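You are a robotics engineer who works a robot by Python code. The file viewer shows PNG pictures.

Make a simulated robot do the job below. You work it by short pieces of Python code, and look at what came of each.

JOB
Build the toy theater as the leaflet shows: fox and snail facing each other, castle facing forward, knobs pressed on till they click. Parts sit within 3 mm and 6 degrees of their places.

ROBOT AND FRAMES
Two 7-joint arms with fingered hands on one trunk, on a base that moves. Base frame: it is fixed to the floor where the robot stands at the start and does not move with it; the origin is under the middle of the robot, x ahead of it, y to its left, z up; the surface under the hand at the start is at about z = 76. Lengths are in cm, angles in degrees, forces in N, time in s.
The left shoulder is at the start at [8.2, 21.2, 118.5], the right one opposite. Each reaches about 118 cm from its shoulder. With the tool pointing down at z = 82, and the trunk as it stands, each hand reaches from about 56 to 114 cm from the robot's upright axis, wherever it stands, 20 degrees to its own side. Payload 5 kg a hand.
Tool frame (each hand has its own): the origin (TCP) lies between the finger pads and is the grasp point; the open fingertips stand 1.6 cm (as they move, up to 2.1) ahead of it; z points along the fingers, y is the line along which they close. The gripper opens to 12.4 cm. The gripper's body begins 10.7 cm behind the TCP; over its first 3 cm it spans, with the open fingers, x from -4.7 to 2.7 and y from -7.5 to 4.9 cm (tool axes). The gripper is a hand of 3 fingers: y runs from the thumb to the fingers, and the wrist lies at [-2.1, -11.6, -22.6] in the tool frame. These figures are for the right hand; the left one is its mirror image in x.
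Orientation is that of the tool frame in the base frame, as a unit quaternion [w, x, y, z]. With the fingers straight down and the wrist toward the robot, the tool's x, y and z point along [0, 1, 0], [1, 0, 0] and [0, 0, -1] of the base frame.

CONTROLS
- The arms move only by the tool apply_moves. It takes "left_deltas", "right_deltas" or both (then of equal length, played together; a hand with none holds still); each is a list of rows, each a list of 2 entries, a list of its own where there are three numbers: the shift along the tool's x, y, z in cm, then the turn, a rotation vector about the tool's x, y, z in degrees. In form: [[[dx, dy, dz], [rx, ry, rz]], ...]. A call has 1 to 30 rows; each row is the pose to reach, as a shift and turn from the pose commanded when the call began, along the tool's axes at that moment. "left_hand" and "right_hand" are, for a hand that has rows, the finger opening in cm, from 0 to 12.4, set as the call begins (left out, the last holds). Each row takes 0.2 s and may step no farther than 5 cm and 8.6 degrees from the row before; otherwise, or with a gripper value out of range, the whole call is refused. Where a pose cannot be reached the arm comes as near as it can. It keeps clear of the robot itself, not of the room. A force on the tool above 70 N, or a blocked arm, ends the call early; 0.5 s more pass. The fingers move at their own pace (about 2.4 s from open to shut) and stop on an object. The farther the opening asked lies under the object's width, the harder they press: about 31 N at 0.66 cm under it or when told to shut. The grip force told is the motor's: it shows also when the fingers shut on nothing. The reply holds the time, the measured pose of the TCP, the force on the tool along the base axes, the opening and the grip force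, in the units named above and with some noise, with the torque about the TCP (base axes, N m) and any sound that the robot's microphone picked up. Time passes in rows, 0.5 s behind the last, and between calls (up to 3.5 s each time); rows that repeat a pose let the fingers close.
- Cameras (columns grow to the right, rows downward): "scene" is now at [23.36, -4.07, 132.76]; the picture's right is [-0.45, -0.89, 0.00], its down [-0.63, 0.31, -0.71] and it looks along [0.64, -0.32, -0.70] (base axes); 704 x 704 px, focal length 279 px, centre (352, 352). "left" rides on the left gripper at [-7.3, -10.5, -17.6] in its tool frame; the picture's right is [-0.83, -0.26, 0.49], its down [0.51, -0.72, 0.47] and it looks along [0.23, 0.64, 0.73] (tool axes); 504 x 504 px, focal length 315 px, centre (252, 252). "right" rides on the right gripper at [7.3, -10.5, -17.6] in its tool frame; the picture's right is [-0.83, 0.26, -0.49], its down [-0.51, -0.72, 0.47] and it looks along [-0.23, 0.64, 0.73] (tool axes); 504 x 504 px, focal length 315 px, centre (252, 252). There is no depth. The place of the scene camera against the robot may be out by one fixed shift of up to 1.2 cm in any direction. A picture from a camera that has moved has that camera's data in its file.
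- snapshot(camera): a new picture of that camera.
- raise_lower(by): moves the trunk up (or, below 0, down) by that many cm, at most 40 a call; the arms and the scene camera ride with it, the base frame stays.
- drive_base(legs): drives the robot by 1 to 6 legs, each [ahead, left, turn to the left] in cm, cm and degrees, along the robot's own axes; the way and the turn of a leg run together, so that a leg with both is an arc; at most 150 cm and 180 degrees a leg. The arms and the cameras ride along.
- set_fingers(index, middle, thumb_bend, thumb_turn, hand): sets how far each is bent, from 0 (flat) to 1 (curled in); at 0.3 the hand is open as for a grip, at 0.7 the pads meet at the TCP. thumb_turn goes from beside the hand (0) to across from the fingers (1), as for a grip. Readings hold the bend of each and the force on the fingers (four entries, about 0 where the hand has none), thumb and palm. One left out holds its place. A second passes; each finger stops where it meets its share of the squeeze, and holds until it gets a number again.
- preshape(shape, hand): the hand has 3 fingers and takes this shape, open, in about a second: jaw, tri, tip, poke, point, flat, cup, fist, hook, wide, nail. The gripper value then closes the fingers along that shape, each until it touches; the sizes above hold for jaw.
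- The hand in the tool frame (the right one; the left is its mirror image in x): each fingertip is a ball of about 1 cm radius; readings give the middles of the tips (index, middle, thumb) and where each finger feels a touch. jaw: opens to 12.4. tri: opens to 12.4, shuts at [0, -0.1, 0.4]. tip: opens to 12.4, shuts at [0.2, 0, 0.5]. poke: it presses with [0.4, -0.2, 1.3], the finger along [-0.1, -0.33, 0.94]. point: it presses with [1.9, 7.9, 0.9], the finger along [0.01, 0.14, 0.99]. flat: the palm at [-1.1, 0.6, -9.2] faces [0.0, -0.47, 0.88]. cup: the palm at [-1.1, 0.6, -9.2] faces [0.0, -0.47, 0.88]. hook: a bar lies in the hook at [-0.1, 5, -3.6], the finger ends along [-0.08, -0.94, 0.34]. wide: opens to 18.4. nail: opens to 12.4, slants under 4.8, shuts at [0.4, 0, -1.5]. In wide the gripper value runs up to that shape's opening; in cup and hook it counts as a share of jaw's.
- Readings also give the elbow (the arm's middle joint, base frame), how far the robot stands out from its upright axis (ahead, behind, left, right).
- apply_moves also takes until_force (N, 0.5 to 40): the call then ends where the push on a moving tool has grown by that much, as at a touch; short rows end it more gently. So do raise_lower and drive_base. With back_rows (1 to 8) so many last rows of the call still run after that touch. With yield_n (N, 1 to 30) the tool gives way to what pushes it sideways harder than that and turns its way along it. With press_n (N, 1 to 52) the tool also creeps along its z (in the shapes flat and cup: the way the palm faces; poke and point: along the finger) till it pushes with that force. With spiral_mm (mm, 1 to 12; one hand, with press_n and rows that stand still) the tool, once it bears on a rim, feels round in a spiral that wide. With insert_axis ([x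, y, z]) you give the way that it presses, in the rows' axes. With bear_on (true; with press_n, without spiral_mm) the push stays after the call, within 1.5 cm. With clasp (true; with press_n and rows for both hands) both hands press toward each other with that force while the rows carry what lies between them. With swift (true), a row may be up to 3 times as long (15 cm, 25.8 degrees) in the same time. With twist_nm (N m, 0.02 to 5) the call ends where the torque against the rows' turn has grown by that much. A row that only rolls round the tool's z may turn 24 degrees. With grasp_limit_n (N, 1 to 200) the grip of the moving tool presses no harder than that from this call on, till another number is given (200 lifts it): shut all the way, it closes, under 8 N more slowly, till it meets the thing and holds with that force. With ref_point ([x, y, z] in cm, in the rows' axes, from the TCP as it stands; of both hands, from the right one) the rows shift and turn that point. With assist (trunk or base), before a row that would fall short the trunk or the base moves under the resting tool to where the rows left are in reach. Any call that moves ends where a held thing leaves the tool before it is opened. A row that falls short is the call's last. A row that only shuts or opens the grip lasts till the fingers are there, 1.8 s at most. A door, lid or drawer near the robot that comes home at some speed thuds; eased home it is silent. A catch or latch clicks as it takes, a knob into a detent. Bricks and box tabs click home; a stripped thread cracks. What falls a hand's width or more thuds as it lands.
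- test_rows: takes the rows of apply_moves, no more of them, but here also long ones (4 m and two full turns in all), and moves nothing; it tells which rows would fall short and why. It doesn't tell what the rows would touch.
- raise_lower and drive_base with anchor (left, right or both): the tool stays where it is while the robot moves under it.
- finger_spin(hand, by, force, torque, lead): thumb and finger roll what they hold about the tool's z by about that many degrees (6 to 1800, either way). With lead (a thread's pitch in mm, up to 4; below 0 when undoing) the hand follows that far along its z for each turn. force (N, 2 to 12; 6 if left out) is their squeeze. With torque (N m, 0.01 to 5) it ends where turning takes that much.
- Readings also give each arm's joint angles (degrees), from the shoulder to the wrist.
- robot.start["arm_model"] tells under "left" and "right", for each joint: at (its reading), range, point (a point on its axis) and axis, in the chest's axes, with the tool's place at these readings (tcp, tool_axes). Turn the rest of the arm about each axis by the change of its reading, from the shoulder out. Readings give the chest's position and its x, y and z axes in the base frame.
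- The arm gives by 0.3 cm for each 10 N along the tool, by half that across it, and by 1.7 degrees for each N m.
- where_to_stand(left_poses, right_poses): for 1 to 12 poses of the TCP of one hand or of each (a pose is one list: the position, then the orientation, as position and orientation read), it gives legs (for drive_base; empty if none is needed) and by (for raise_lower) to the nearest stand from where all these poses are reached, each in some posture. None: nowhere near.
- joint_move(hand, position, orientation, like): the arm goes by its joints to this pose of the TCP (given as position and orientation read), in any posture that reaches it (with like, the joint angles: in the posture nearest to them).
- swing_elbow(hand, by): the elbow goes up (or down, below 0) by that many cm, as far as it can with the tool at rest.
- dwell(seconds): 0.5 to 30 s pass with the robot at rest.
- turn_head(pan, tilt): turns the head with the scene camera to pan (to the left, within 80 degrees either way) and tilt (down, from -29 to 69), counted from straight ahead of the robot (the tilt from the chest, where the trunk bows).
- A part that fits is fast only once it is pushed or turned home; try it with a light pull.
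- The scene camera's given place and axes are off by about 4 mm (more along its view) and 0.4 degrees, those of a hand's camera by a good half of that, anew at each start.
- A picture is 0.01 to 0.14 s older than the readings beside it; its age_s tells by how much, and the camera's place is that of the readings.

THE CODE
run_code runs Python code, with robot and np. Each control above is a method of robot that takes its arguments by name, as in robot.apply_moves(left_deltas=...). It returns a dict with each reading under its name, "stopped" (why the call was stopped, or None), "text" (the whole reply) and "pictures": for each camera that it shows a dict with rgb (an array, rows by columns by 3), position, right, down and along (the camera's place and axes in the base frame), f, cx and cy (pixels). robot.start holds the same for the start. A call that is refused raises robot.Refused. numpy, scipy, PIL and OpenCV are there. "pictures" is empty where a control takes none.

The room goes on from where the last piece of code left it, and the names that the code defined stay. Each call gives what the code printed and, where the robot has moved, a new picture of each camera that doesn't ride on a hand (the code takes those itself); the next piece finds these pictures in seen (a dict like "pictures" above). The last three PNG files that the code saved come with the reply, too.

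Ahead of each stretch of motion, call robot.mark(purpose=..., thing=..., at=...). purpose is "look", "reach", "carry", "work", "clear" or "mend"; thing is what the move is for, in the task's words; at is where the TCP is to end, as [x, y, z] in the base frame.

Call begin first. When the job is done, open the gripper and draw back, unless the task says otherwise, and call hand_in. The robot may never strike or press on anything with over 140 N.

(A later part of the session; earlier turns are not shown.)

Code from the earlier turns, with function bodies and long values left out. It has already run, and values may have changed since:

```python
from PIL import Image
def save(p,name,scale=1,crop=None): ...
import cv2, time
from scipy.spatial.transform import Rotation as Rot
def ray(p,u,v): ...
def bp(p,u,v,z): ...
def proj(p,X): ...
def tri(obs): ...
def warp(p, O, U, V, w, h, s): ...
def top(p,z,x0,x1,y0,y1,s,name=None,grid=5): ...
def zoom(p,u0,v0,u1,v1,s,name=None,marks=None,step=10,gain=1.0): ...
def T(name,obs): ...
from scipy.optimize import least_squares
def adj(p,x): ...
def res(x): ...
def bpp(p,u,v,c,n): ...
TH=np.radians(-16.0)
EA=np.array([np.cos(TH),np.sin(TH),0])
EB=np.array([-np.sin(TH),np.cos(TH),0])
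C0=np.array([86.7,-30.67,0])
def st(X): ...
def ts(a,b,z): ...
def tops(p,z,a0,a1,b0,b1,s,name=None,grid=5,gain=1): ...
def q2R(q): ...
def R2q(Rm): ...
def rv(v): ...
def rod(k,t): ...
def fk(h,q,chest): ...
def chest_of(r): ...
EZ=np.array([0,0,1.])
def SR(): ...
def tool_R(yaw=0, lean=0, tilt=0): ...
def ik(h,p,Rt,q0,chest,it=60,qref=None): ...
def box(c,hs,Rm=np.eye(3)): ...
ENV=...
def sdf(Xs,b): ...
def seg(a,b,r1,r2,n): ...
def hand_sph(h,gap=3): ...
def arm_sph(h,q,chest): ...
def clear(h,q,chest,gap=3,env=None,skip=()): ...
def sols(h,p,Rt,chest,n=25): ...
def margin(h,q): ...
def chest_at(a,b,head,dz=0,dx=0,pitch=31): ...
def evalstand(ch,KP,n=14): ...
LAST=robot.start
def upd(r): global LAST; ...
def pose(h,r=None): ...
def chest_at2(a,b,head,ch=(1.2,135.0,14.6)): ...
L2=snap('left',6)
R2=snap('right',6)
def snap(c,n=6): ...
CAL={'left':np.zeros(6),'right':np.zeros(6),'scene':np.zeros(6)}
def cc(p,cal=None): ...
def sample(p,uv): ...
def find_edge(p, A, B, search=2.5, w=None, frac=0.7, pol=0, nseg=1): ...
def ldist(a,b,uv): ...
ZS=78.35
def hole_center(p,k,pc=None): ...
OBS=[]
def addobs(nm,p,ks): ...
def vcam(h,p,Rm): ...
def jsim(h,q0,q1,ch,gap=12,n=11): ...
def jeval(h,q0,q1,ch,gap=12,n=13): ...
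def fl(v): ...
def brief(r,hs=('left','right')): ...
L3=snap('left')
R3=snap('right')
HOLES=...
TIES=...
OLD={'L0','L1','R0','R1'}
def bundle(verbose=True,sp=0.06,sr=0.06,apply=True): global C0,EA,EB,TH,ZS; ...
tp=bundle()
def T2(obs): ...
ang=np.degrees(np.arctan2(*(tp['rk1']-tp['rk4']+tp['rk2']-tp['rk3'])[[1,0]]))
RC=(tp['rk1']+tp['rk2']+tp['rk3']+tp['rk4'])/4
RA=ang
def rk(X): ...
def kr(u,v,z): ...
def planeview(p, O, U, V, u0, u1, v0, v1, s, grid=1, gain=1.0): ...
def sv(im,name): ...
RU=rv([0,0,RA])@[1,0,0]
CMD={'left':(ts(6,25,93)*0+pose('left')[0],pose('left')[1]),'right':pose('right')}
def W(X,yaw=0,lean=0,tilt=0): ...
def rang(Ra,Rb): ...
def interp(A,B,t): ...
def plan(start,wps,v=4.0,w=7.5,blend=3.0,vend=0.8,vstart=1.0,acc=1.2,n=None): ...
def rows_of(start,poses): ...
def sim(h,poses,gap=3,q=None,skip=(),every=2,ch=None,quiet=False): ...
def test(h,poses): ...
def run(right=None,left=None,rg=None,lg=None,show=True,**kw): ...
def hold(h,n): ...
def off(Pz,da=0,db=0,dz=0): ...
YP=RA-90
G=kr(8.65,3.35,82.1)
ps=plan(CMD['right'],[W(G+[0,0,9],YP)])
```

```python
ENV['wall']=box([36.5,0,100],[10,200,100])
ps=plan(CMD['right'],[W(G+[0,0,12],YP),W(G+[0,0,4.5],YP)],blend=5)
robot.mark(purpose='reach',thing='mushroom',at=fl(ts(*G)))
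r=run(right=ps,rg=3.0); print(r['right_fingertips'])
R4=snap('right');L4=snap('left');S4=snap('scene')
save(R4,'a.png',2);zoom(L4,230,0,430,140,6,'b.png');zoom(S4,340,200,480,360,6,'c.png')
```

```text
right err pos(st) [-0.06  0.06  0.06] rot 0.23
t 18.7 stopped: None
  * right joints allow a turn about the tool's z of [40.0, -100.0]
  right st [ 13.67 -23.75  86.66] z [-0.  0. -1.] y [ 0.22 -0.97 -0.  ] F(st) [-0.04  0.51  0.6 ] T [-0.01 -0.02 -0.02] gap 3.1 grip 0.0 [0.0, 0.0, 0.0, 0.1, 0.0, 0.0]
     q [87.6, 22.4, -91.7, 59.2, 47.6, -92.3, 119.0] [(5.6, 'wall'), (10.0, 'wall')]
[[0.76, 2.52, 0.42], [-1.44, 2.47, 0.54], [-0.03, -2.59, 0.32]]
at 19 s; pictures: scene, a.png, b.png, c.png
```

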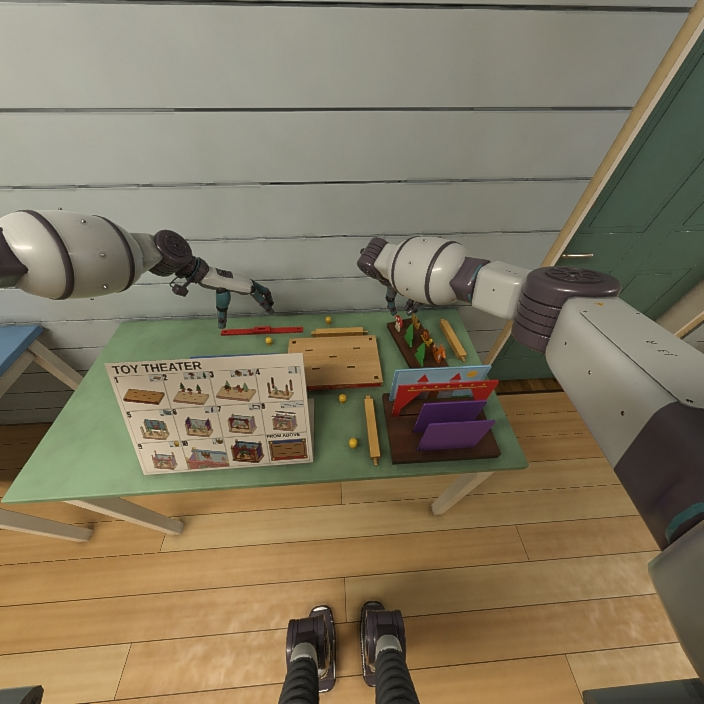

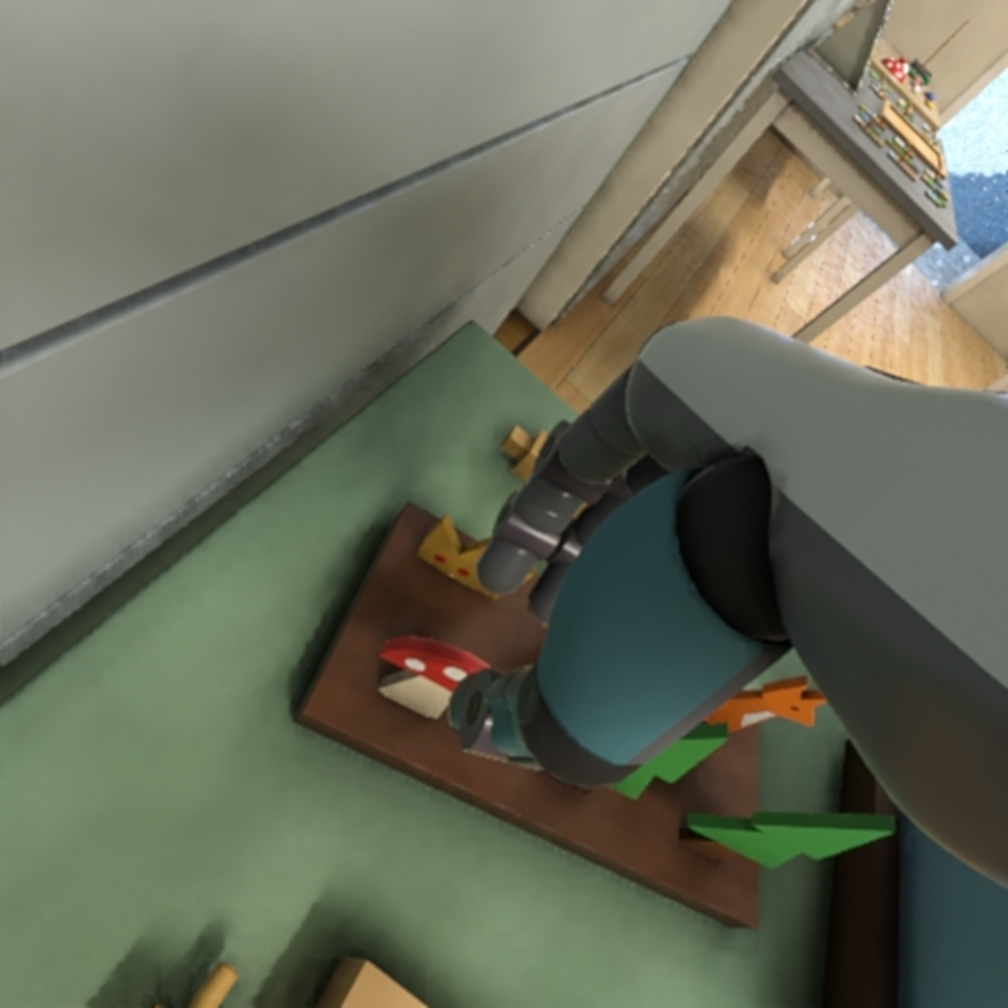

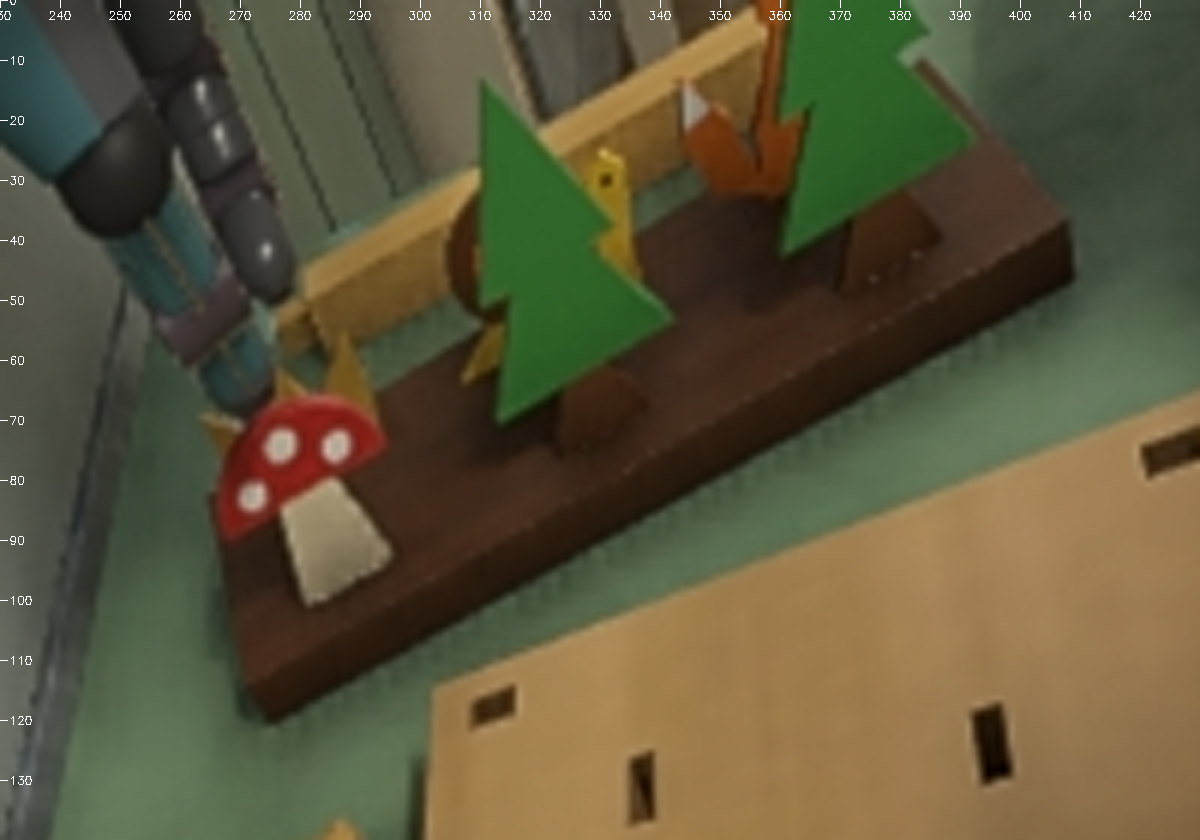

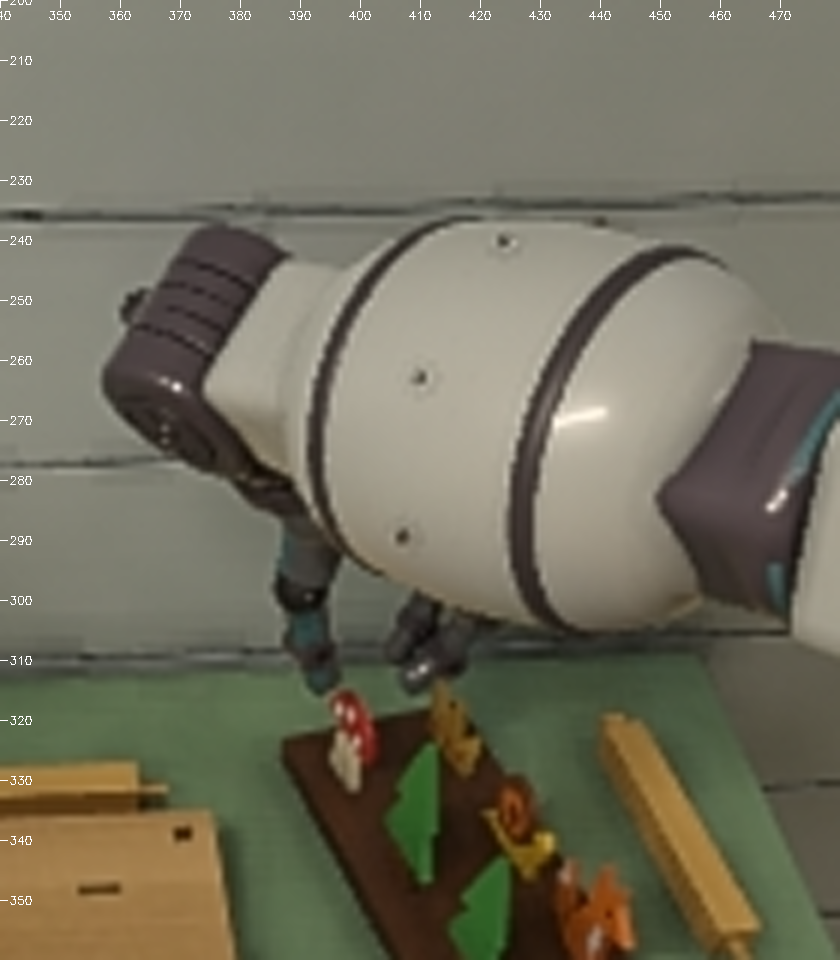

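```python
def overlay(p,lines,box_,s,name=None,col=(0,255,255),gain=1.0,pts=None,step=10):
    u0,v0,u1,v1=box_; im=zoom(p,u0,v0,u1,v1,s,gain=gain,step=step); pc=cc(p) if 'cam' in p else p
    for Ln in lines:
        uv=(proj(pc,np.array(Ln))-[u0,v0])*s-0.5
        cv2.polylines(im,[np.round(uv*16).astype(np.int32)],False,col,1,cv2.LINE_AA,4)
    if pts is not None:
        for X in pts:
            m=(proj(pc,X)-[u0,v0])*s; cv2.drawMarker(im,(int(m[0]),int(m[1])),(255,0,255),0,9,1)
    if name: sv(im,name)
    return im
th=np.linspace(0,np.pi,13)
FIG={'mush':[np.r_[np.c_[2.7*np.cos(th),3.15+2.6*np.sin(th)],[[2.7,3.15]]],np.array([[-0.9,3.15],[-1.55,0],[1.55,0],[0.9,3.15]])],
     'tree':[np.array([[0,10.5],[1.9,5.2],[1.3,5.2],[2.7,2.0],[-2.7,2.0],[-1.3,5.2],[-1.9,5.2],[0,10.5]]),np.array([[-0.7,2],[-1.4,0],[1.4,0],[0.7,2]])]}
def figlines(nm,O,Rm,faces=(-0.4,0.4)):
    # local frame: x along plate, y normal, z up
    return [O+np.c_[Pl[:,0],np.full(len(Pl),f),Pl[:,1]]@Rm.T for Pl in FIG[nm] for f in faces]
RR=SR()@rv([0,0,RA]); ZR=77.55
def kw_(u,v,z): return ts(*kr(u,v,z))
ln=figlines('mush',kw_(8.65,3.35,ZR),RR)+figlines('tree',kw_(0.15,3.35,ZR),RR)+figlines('tree',kw_(-8.35,3.35,ZR),RR)+[[kw_(u,v,ZR) for u,v in[(12.4,5.95),(12.4,-5.95),(-12.4,-5.95),(-12.4,5.95),(12.4,5.95)]]]
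p_,R_=pose('right'); tips=np.array(LAST['right_fingertips'])@R_.T+p_
overlay(R4,ln,(140,240,300,380),7,'a.png',pts=tips);overlay(R4,ln,(290,330,460,475),7,'b.png');overlay(L4,ln,(230,0,430,140),6,'c.png',pts=tips)
```

```text
at 19 s; pictures: a.png, b.png, c.png
```

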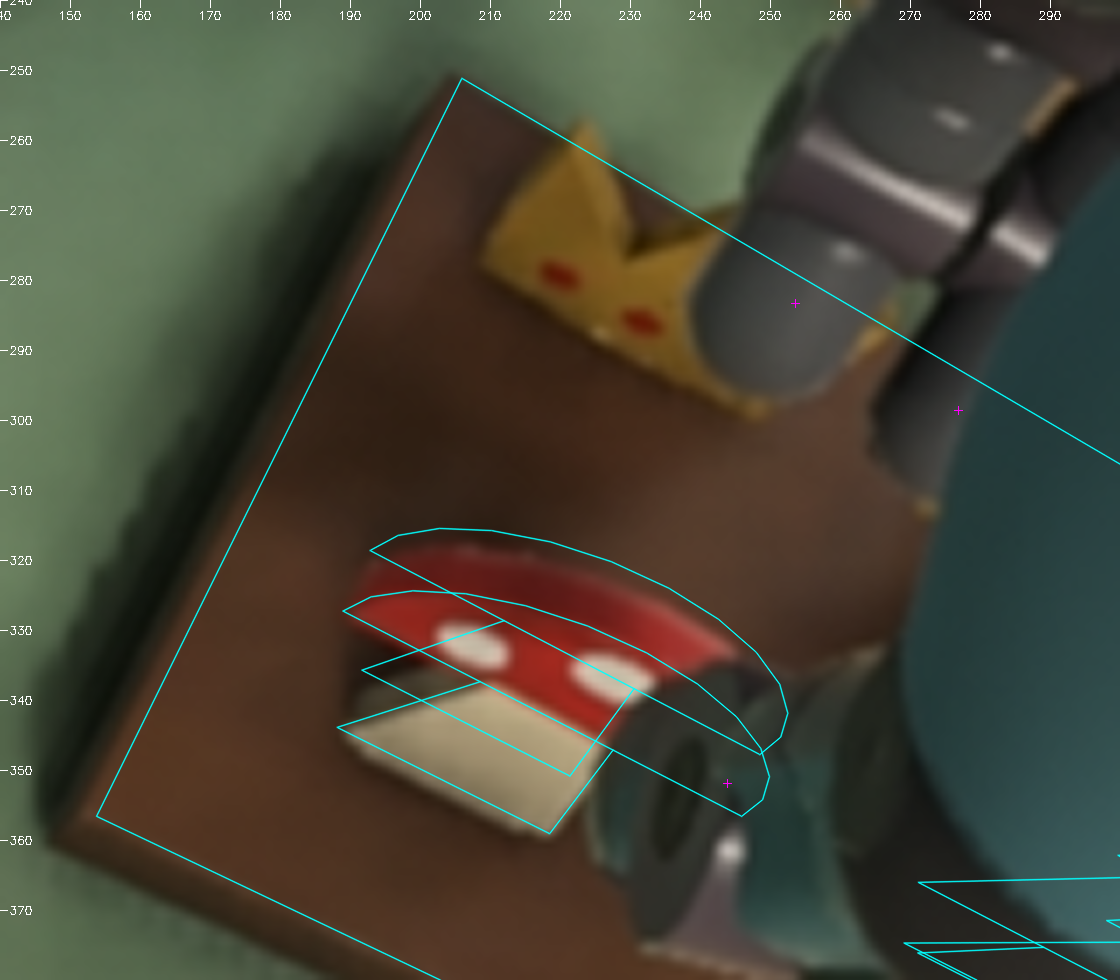

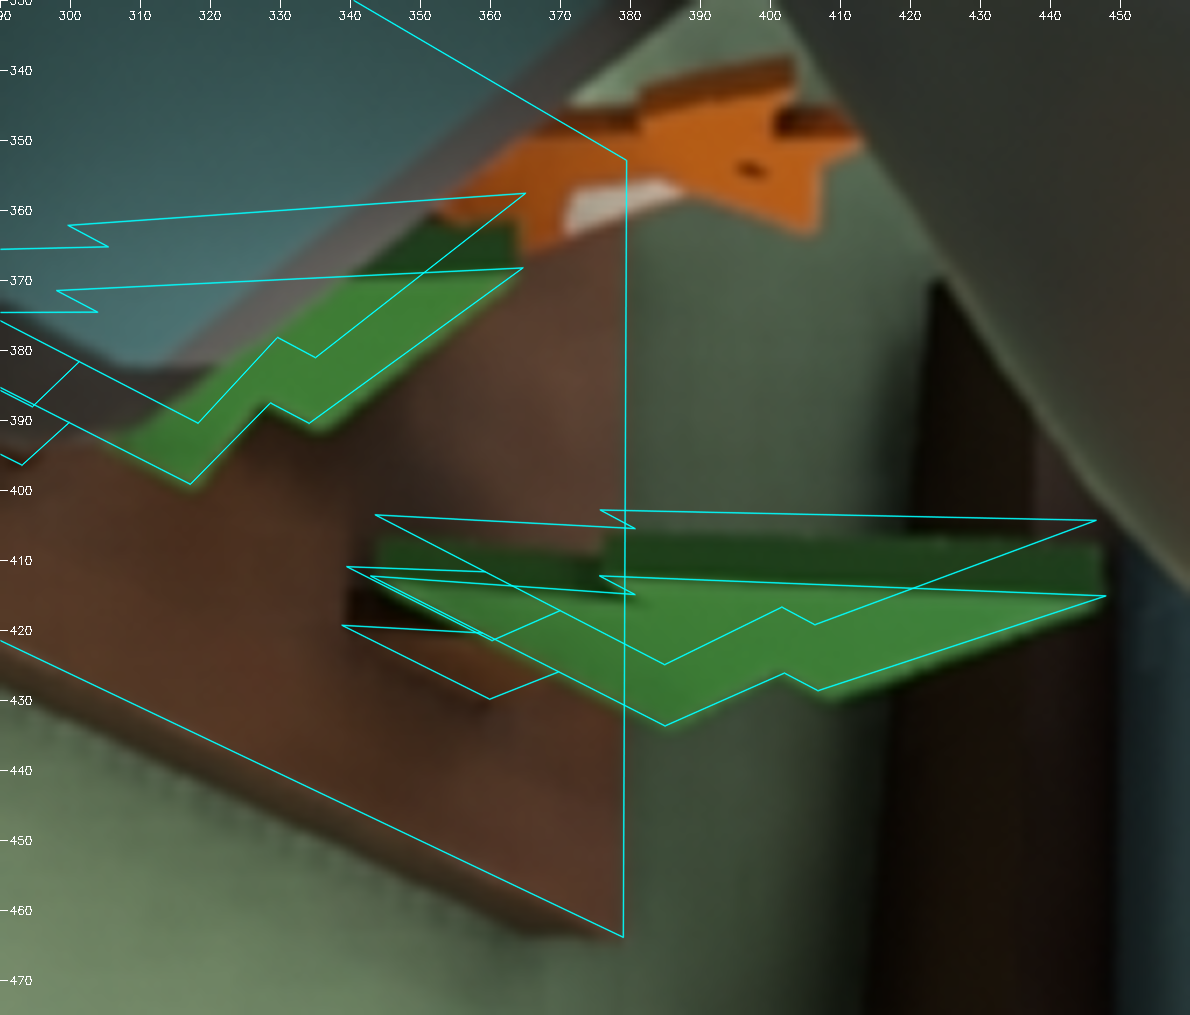

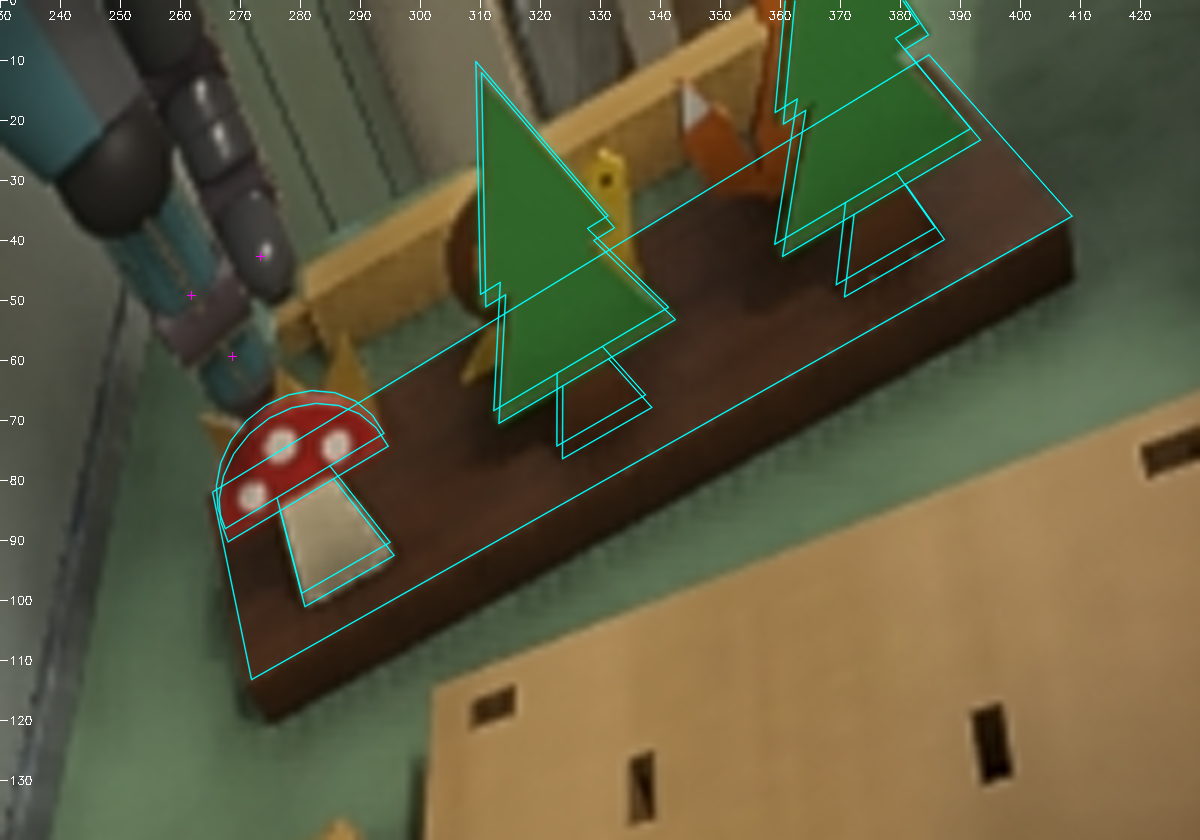

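```python
G=kr(8.62,3.47,82.05)
r=run(right=plan(CMD['right'],[W(G,YP)],v=2,vend=0.5),until_force=8)
if not r['stopped']:
    r=run(right=hold('right',2),rg=0,grasp_limit_n=20); print(r['right_fingertips'])
R5=snap('right');L5=snap('left')
ln=figlines('mush',kw_(8.65,3.52,ZR),RR,(-.25,.25))
overlay(R5,ln,(170,250,330,390),7,'a.png');overlay(L5,ln,(240,30,340,125),9,'b.png')
```

```text
right err pos(st) [-0.22  0.19 -0.03] rot 0.3
t 21.0 stopped: None
  * right joints allow a turn about the tool's z of [30.0, -100.0]
  right st [ 13.45 -23.51  82.02] z [ 0.  0. -1.] y [ 0.23 -0.97 -0.  ] F(st) [-0.4  -0.43  0.8 ] T [ 0.    0.   -0.02] gap 3.1 grip 0.1 [0.0, 0.0, 0.0, 0.1, 0.0, 0.0]
     q [84.4, 20.5, -91.5, 55.2, 45.7, -89.1, 119.1] [(3.4, 'frack'), (10.3, 'wall')]
right err pos(st) [-0.33  0.18 -0.03] rot 0.3
t 22.9 stopped: None
  * right joints allow a turn about the tool's z of [30.0, -100.0]
  right st [ 13.34 -23.52  82.02] z [ 0.  0. -1.] y [ 0.23 -0.97 -0.  ] F(st) [ 0.22 -0.77 -0.1 ] T [-0.02  0.04  0.03] gap 0.35 grip 20.1 [11.4, 6.3, 0.1, 0.1, 17.0, 0.0]
     q [84.3, 20.5, -91.5, 55.1, 45.6, -89.0, 119.1] [(3.3, 'frack'), (10.3, 'wall')]
[[0.76, 0.92, 0.41], [-1.51, 0.96, 0.44], [0.01, -1.16, 0.34]]
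at 23 s; pictures: scene, a.png, b.png
```

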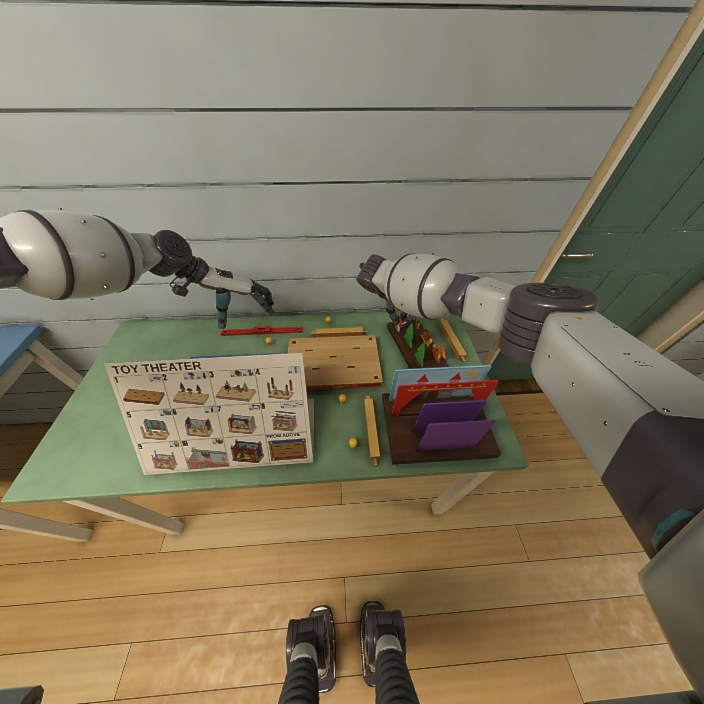

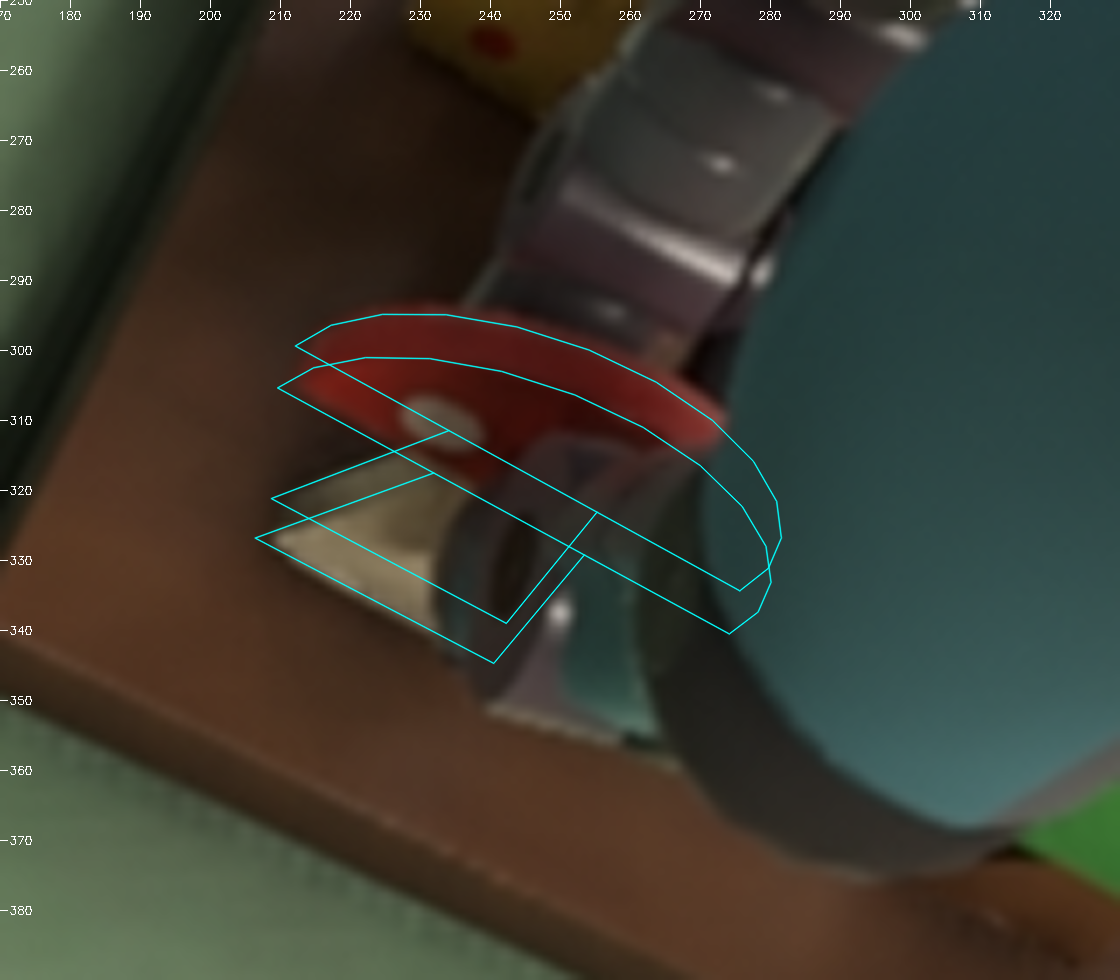

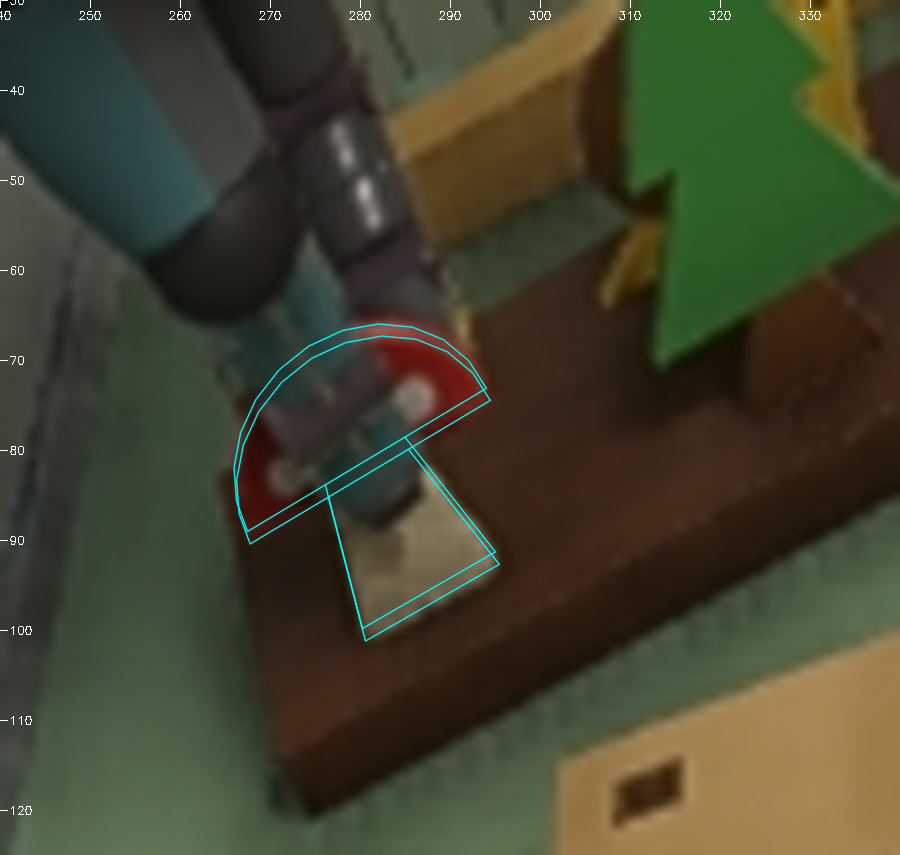

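```python
for p in (L3,L4,L5,R3,R4,R5):
    M=np.stack([p['right'],p['down'],p['along']],0); t,Rm=p['tcp']
    print(st(p['position']),st(t),np.round(Rm.T@(p['position']-t),3),np.round((M@Rm).ravel(),4).tolist())
for n,p in (('L4',L4),('L5',L5)):
    print([np.round(hole_center(p,k)[0],2).tolist() for k in ('BL','FL','m','FR')],[np.round(hole_center(p,k)[1],2).tolist() for k in ('BL','FL','m','FR')])
print(LAST['text'])
print(st(fk('right',LAST['right_joint angles'],chest_of(LAST))[0]))
```

```text
[ -4.75  31.64 110.5 ] [ 6.23 25.26 92.95] [ -7.24 -10.43 -17.55] [-0.8295, -0.2608, 0.494, 0.5072, -0.7222, 0.4703, 0.2342, 0.6406, 0.7313]
[ -4.72  31.67 110.51] [ 6.27 25.28 92.97] [ -7.21 -10.47 -17.54] [-0.8304, -0.2596, 0.493, 0.5062, -0.7212, 0.4729, 0.2327, 0.6423, 0.7303]
[ -4.73  31.64 110.5 ] [ 6.25 25.24 92.95] [ -7.2  -10.47 -17.55] [-0.8305, -0.2599, 0.4927, 0.5062, -0.7212, 0.4728, 0.2325, 0.6422, 0.7306]
[-10.79 -24.24 126.67] [ -5.32 -35.88 109.04] [  7.35 -10.51 -17.66] [-0.8289, 0.2612, -0.4947, -0.5079, -0.7221, 0.4696, -0.2345, 0.6406, 0.7313]
[ 18.51 -11.75 104.35] [ 13.67 -23.75  86.66] [  7.42 -10.67 -17.65] [-0.8309, 0.2612, -0.4912, -0.506, -0.7222, 0.4717, -0.2315, 0.6405, 0.7323]
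[ 18.26 -11.74  99.65] [ 13.34 -23.52  82.02] [  7.5  -10.43 -17.57] [-0.8299, 0.2603, -0.4934, -0.5069, -0.7213, 0.472, -0.2331, 0.6418, 0.7306]
[[306.93, 260.47], [466.18, 236.87], [361.76, 164.67], [425.66, 75.26]] [[8.21, 13.21], [-8.19, 13.19], [1.03, -0.0], [-8.19, -13.23]]
[[306.82, 260.64], [465.95, 237.1], [361.56, 164.86], [425.36, 75.43]] [[8.19, 13.21], [-8.19, 13.19], [1.03, 0.01], [-8.18, -13.22]]
t: 22.9
left_position: [99.29, -8.25, 92.95]
left_orientation: [0.0, 0.997, 0.078, 0.0]
left_contact_force: [0.1, 0.1, -0.4]
left_mean force: [0.04, -0.05, -0.12]
left_ft_torque: [-0.02, 0.01, -0.01]
left_finger_gap: 12.36
left_grasp_force: 0.0
left_shape: jaw
left_bend: [0.3, 0.3, 0.3, 0.97]
left_finger forces: [0.0, 0.0, 0.0, 0.0, 0.0, 0.0]
left_fingertips: [[-0.82, 7.1, 0.38], [1.57, 7.2, 0.48], [0.0, -7.21, 0.14]]
left_joint angles: [107.5, 44.0, -120.5, 74.6, 136.7, -38.2, -61.0]
left_elbow: [68.54, 28.42, 134.65]
right_position: [92.4, -57.04, 82.02]
right_orientation: [-0.002, 1.0, -0.028, 0.001]
right_contact_force: [0.0, -0.8, -0.1]
right_mean force: [-0.21, -0.12, 0.13]
right_ft_torque: [-0.01, 0.04, 0.03]
right_finger_gap: 0.35
right_grasp_force: 20.1
right_shape: jaw
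right_bend: [0.7, 0.7, 0.68, 1.0]
right_finger forces: [11.4, 6.3, 0.1, 0.1, 17.0, 0.0]
right_fingertips: [[0.76, 0.92, 0.41], [-1.51, 0.96, 0.44], [0.01, -1.16, 0.34]]
right_touch: [[0.79, 0.17, 0.47], [-1.54, 0.17, 0.34], [-0.04, -0.45, 0.25]]
right_joint angles: [84.3, 20.5, -91.5, 55.1, 45.6, -89.0, 119.1]
right_elbow: [50.57, -56.73, 118.79]
right joints allow a turn about the tool's z of: [30.0, -100.0]
trunk travel left (down, up): [-52.9, 3.5]
robot x, y, heading: [15.72, -10.25, -16.3]
stands out: [93.0, 26.0, 61.3, 42.7]
chest position: [16.84, -10.81, 135.14]
chest axes: [[0.929, -0.2725, -0.2502], [0.2815, 0.9596, 0.0001], [0.2401, -0.0705, 0.9682]]
head pan, tilt: [-4.1, 49.9]
[ 13.41 -23.57  81.97]
at 23 s; pictures: none, as the robot has not moved
```

```python
def orth(M): U,_,Vt=np.linalg.svd(M); return U@Vt
_M=np.array([[-0.8301,0.2601,-0.4931],[-0.5066,-0.7213,0.4723],[-0.2329,0.6419,0.7306]])
CAMT={'right':(np.array([7.31,-10.48,-17.59]),orth(_M)),'left':(np.array([-7.31,-10.48,-17.59]),orth(np.array([[-0.8301,-0.2601,0.4931],[0.5066,-0.7213,0.4723],[0.2329,0.6419,0.7306]])))}
def tcp_of(p,h=None):
    h=h or p['cam']; o,M=CAMT[h]; Rm=orth(np.stack([p['right'],p['down'],p['along']],1))@M
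    return np.array(p['position'])-Rm@o,Rm
def tpose(h): return tcp_of(robot.snapshot(camera=h)['pictures'][h],h)
def sync(*hs):
    for h in hs or ('left','right'): CMD[h]=tpose(h)
def run(right=None,left=None,rg=None,lg=None,show=True,**kw):
    PS={h:list(v) for h,v in (('right',right),('left',left)) if v is not None}
    N=max(len(v) for v in PS.values())
    for h in PS: PS[h]+= [PS[h][-1]]*(N-len(PS[h]))
    for i in range(0,N,30):
        a=dict(kw)
        for h in PS: a[h+'_deltas']=rows_of(CMD[h],PS[h][i:i+30])
        if i==0:
            if rg is not None: a['right_hand']=float(rg)
            if lg is not None: a['left_hand']=float(lg)
        r=upd(robot.apply_moves(**a))
        for h in PS:
            tgt=PS[h][i:i+30][-1]; m=tpose(h); CMD[h]=m if (r['stopped'] or i+30>=N) else tgt
            if show: print(h,'at',st(m[0]),'err',SR().T@(m[0]-tgt[0]),'rot',SR().T@np.degrees(Rot.from_matrix(m[1]@tgt[1].T).as_rotvec()))
        if r['stopped']: break
    if show: brief(r,tuple(PS))
    return r
def brief(r,hs=('left','right')):
    print('t',r.get('t'),'stopped:',r['stopped'])
    for k,v in r.items():
        if k in('text','pictures','stopped','t') or 'joints allow' in k: continue
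        if k.startswith('left_') or k.startswith('right_') or k in ('trunk travel left (down, up)','robot x, y, heading','stands out','chest position','chest axes','head pan, tilt'): continue
        print('  *',k,v)
    for h in hs:
        F=r.get(h+'_mean force',r[h+'_contact_force'])
        print(' ',h,'F',SR().T@np.array(F),'T',SR().T@np.array(r[h+'_ft_torque']),'gap',r[h+'_finger_gap'],'grip',r[h+'_grasp_force'],r[h+'_finger forces'],'tips',r[h+'_fingertips'],'touch',r.get(h+'_touch'))
        print('     q',r[h+'_joint angles'],clear(h,r[h+'_joint angles'],chest_of(r),r[h+'_finger_gap']))
def inv(A): return (-A[1].T@A[0],A[1].T)
def mul(A,B): return (A[0]+A[1]@B[0],A[1]@B[1])
def spose(X,yaw=0): return (ts(*X),SR()@rv([0,0,yaw]))
def desc(Pz): return (st(Pz[0]),np.degrees(Rot.from_matrix(SR().T@Pz[1]).as_rotvec()))
FIG['mush']=[np.r_[np.c_[2.58*np.cos(th),3.15+2.6*np.sin(th)],[[2.58,3.15]]],np.array([[-0.85,3.15],[-1.42,0],[1.42,0],[0.85,3.15]])]
sync()
INH=mul(inv(CMD['right']),(kw_(8.65,3.52,ZR),RR)); print(INH)
def target(objpose,inh=None): return mul(objpose,inv(inh or INH))
slot=spose((1.0,0,ZS+3.0),90)
ps=plan(CMD['right'],[off(CMD['right'],dz=6),off(target(slot),dz=3),target(slot)],blend=[2.5,3],vstart=0.6)
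sim('right',ps,0.5,every=4)
robot.mark(purpose='carry',thing='mushroom',at=fl(target(spose((1.0,0,ZS),90))[0]))
r=run(right=ps)
R6=snap('right');L6=snap('left')
O=mul(tcp_of(R6),INH); print(desc(O)); ln=figlines('mush',O[0],O[1],(-.25,.25))
def holeline(k,z=None):
    a,b,ha,hb=HOLES[k]; return [ts(a+i*ha,b+j*hb,ZS) for i,j in((1,1),(1,-1),(-1,-1),(-1,1),(1,1))]
overlay(R6,ln+[holeline('m')],(150,270,290,390),8,'a.png');overlay(L6,ln+[holeline('m')],(310,90,410,190),10,'b.png');save(R6,'c.png',2)
```

```text
(array([0.13, 0.17, 4.46]), array([[ 1.,  0.,  0.],
       [ 0., -1., -0.],
       [ 0.,  0., -1.]]))
    0 [ 13.53 -23.53  83.2 ] [ 85.  21. -91.  56.  46. -90. 119.] 0.0 [(4.5, 'frack'), (10.2, 'wall')]
    4 [ 10.35 -17.66  88.27] [ 88.  27. -93.  75.  44. -89. 112.] 0.0 [(8.6, 'stage'), (15.5, 'sky')]
    8 [ 5.42 -8.57 88.68] [ 90.  29. -97.  89.  39. -79.  99.] 0.0 [(8.8, 'stage'), (9.6, 'leaflet')]
    12 [ 1.16 -0.7  88.76] [  91.   29. -100.   96.   38.  -67.   85.] 0.0 [(6.1, 'leaflet'), (6.0, 'leaflet')]
    14 [ 0.85 -0.14 86.06] [  89.   28. -101.   94.   36.  -65.   84.] 0.0 [(4.3, 'leaflet'), (4.3, 'leaflet')]
sim right 15 rows hand (4.3, 'leaflet', 14) arm (4.3, 'leaflet', 14) err 0.0 margin 22 q [  89.   28. -101.   94.   36.  -65.   84.]
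right at [ 0.74 -0.1  86.03] err [-0.11  0.03 -0.04] rot [-0.28  0.09 -0.02]
t 26.4 stopped: None
  right F [-0.06  0.19  0.  ] T [-0.02 -0.03  0.01] gap 0.34 grip 19.8 [11.4, 6.1, 0.0, 0.0, 17.5, 0.0] tips [[0.76, 0.92, 0.41], [-1.51, 0.96, 0.44], [0.01, -1.16, 0.34]] touch [[0.8, 0.2, 0.37], [-1.48, 0.21, 0.39], [-0.05, -0.32, 0.26]]
     q [89.3, 27.6, -101.6, 94.5, 35.9, -64.9, 84.8] [(4.1, 'leaflet'), (4.1, 'leaflet')]
(array([ 0.88,  0.01, 81.57]), array([-0.15,  0.29, 89.98]))
at 26 s; pictures: scene, a.png, b.png, c.png
```

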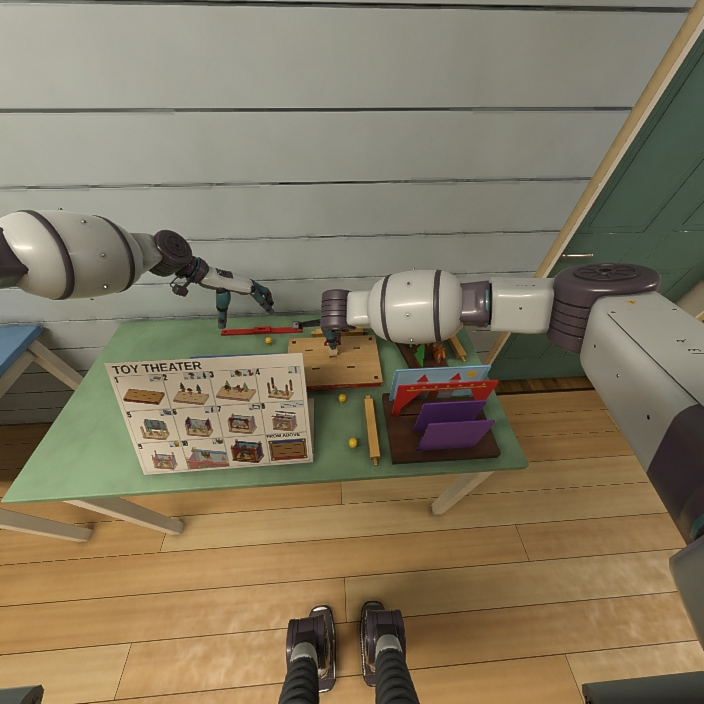

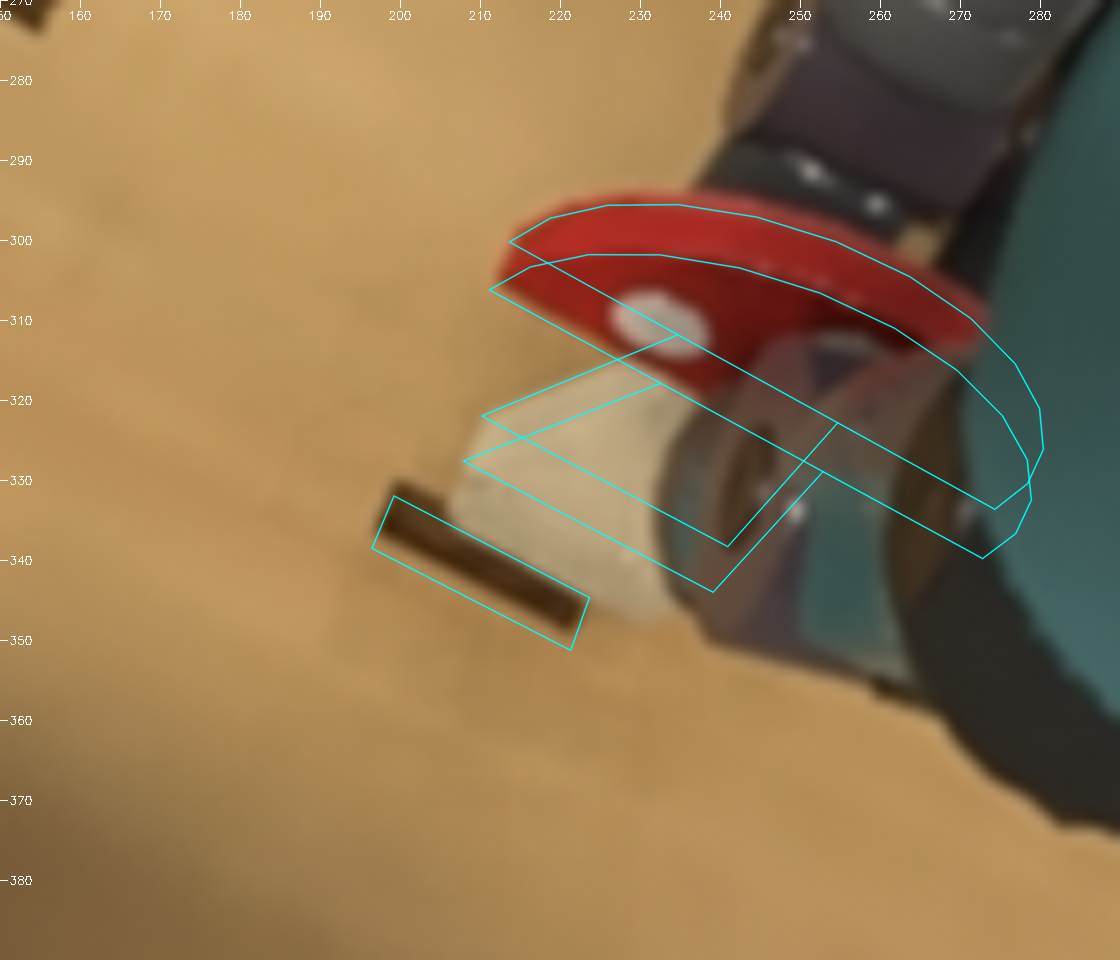

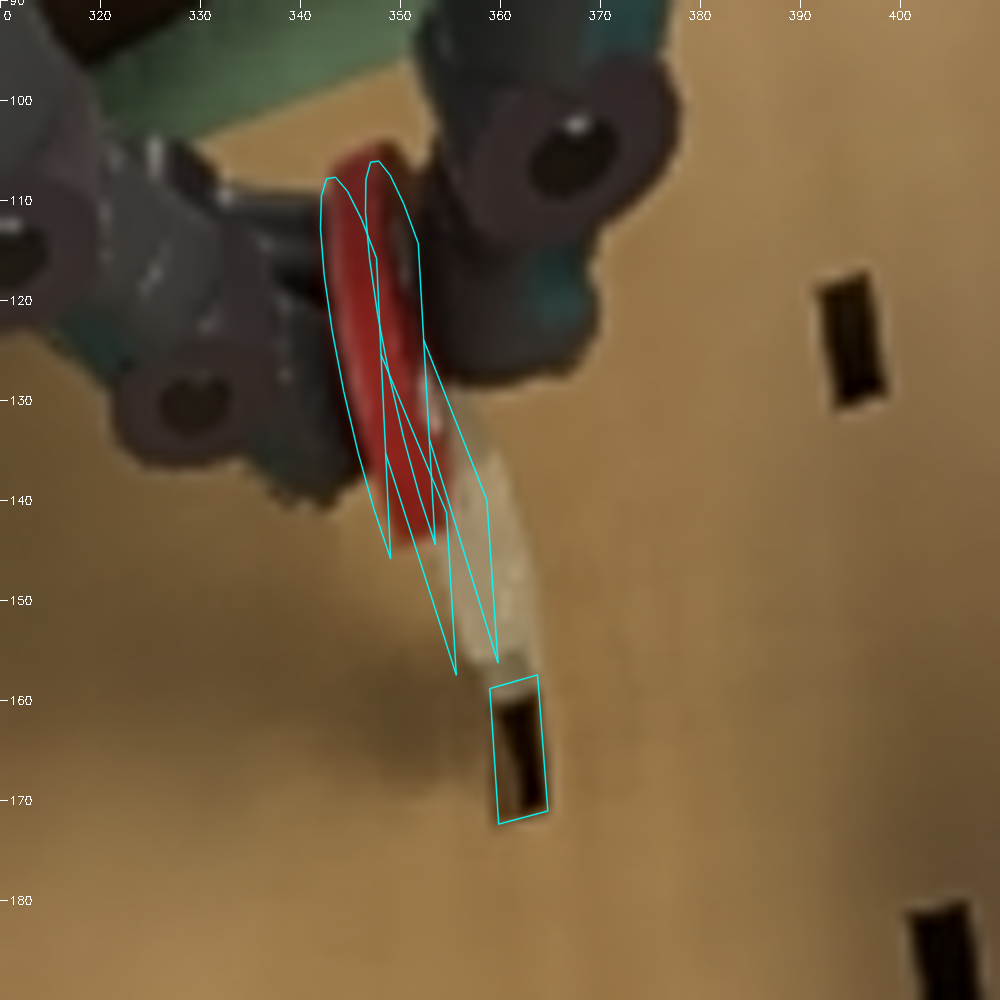

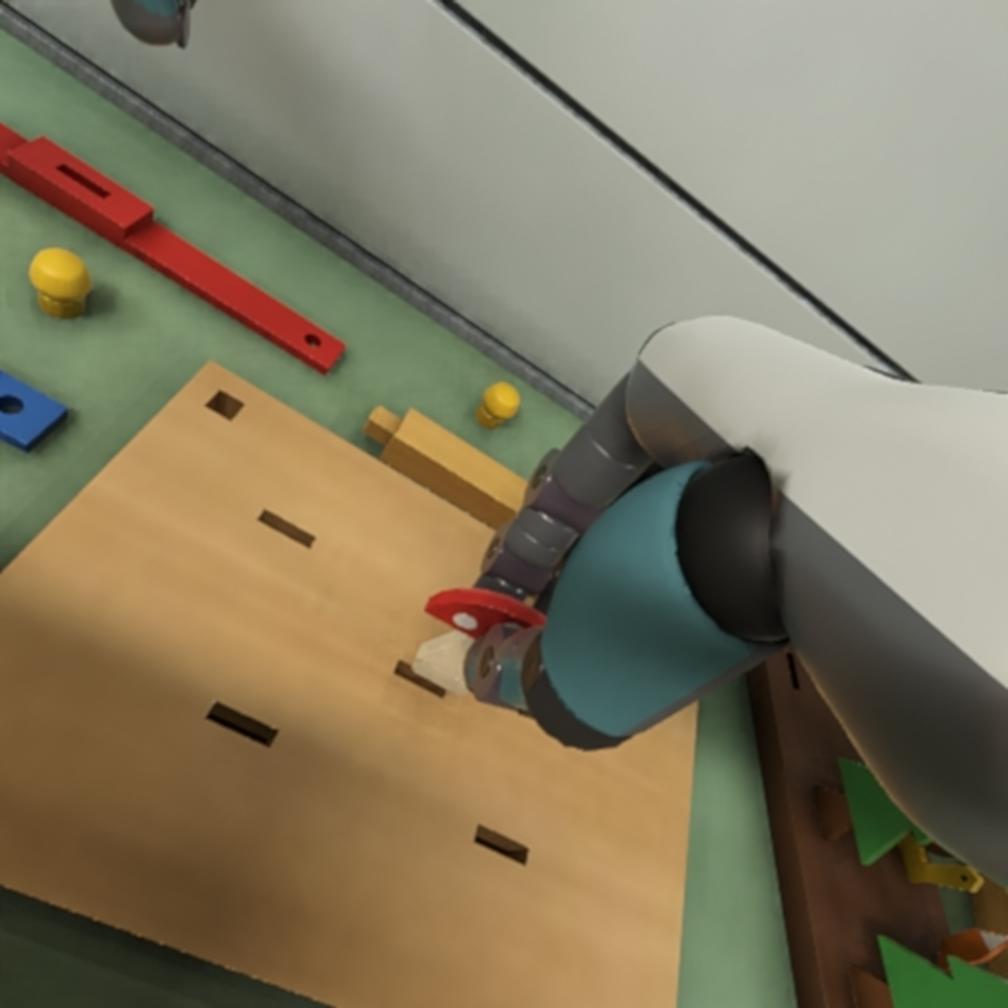

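```python
addobs('R6',R6,['BL','tl','fl','fr'])
TIES['t1apex']=[('L3',L3,(309.6,12.3)),('R3',R3,(66,287.5)),('R4',R4,(364,369.3))]
TIES['t1near']=[('L3',L3,(342,53.3)),('R3',R3,(65,332.5)),('R4',R4,(317.7,400.2))]
TIES['t2near']=[('L3',L3,(392.7,23)),('R3',R3,(78,399)),('R4',R4,(385.7,434.7))]
TIES['rk4'].append(('R4',R4,(379.3,464)))
RCw=ts(*RC)
tp=bundle(); RC=st(RCw)
O=mul(tcp_of(R6),INH); print(desc(O)); ln=figlines('mush',O[0],O[1],(-.25,.25))
overlay(R6,ln+[holeline('m')],(185,285,265,360),14,'a.png');overlay(L6,ln+[holeline('m')],(330,100,380,180),14,'b.png')
Os=st(O[0]); sv(planeview(R6,Os+[-0.25,0,0],[0,-1,0],EZ,-4,4,-3,7,100,gain=1.1),'c.png')
```

```text
R6 BL (array([112.76, 202.57]), array([0.19, 0.06]), array([1.19, 1.23]))
R6 tl (array([143.55, 264.43]), array([0.19, 0.07]), array([0.63, 2.44]))
R6 fl (array([121.45, 362.22]), array([0.19, 0.05]), array([0.64, 2.46]))
R6 fr (array([250.99, 422.32]), array([0.18, 0.01]), array([0.65, 2.47]))
left [-0.09  0.08 -0.15  0.15  0.14  0.16] [0.12 0.11 0.12 0.09 0.1  0.08]
right [-0.1   0.15 -0.02  0.17  0.03  0.13] [0.1  0.1  0.12 0.09 0.08 0.07]
stage [ 0.02  0.1  -0.06 78.62] [0.07 0.07 0.08 0.15] old [-0.08  0.02 -0.01] rms 0.48091257832222517 2.1700572200393253
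   L0 [ 0.03 -0.01  0.02 -0.01 -0.04  0.01]
   L1 [-0.02  0.   -0.    0.    0.02 -0.  ]
   L2 [ 0.01  0.   -0.01 -0.01 -0.01  0.02]
   L3 [ 0.01  0.03  0.    0.02 -0.01 -0.04]
   R0 [-0.    0.   -0.   -0.    0.    0.01]
   R1 [-0.01  0.01  0.    0.02  0.   -0.  ]
   R2 [ 0.03 -0.02  0.03 -0.03 -0.04  0.  ]
   R3 [ 0.02  0.02 -0.05  0.01 -0.    0.02]
   R4 [ 0.   -0.02  0.04  0.    0.   -0.01]
   R6 [-0.06 -0.01 -0.03  0.01  0.02 -0.02]
{'rk1': array([ 16.89, -20.45,  77.52]), 'rk4': array([ -7.35, -25.98,  77.53]), 'rk2': array([ 19.41, -32.02,  77.67]), 'rk3': array([ -4.64, -37.64,  77.46]), 't1apex': array([  5.38, -25.32,  88.  ]), 't1near': array([  2.69, -25.9 ,  79.56]), 't2near': array([ -5.59, -27.8 ,  79.59])} [ 86.26 -30.63   0.  ] -16.379872952084522
(array([ 0.86, -0.09, 81.57]), array([-0.15,  0.29, 90.05]))
at 26 s; pictures: a.png, b.png, c.png
```

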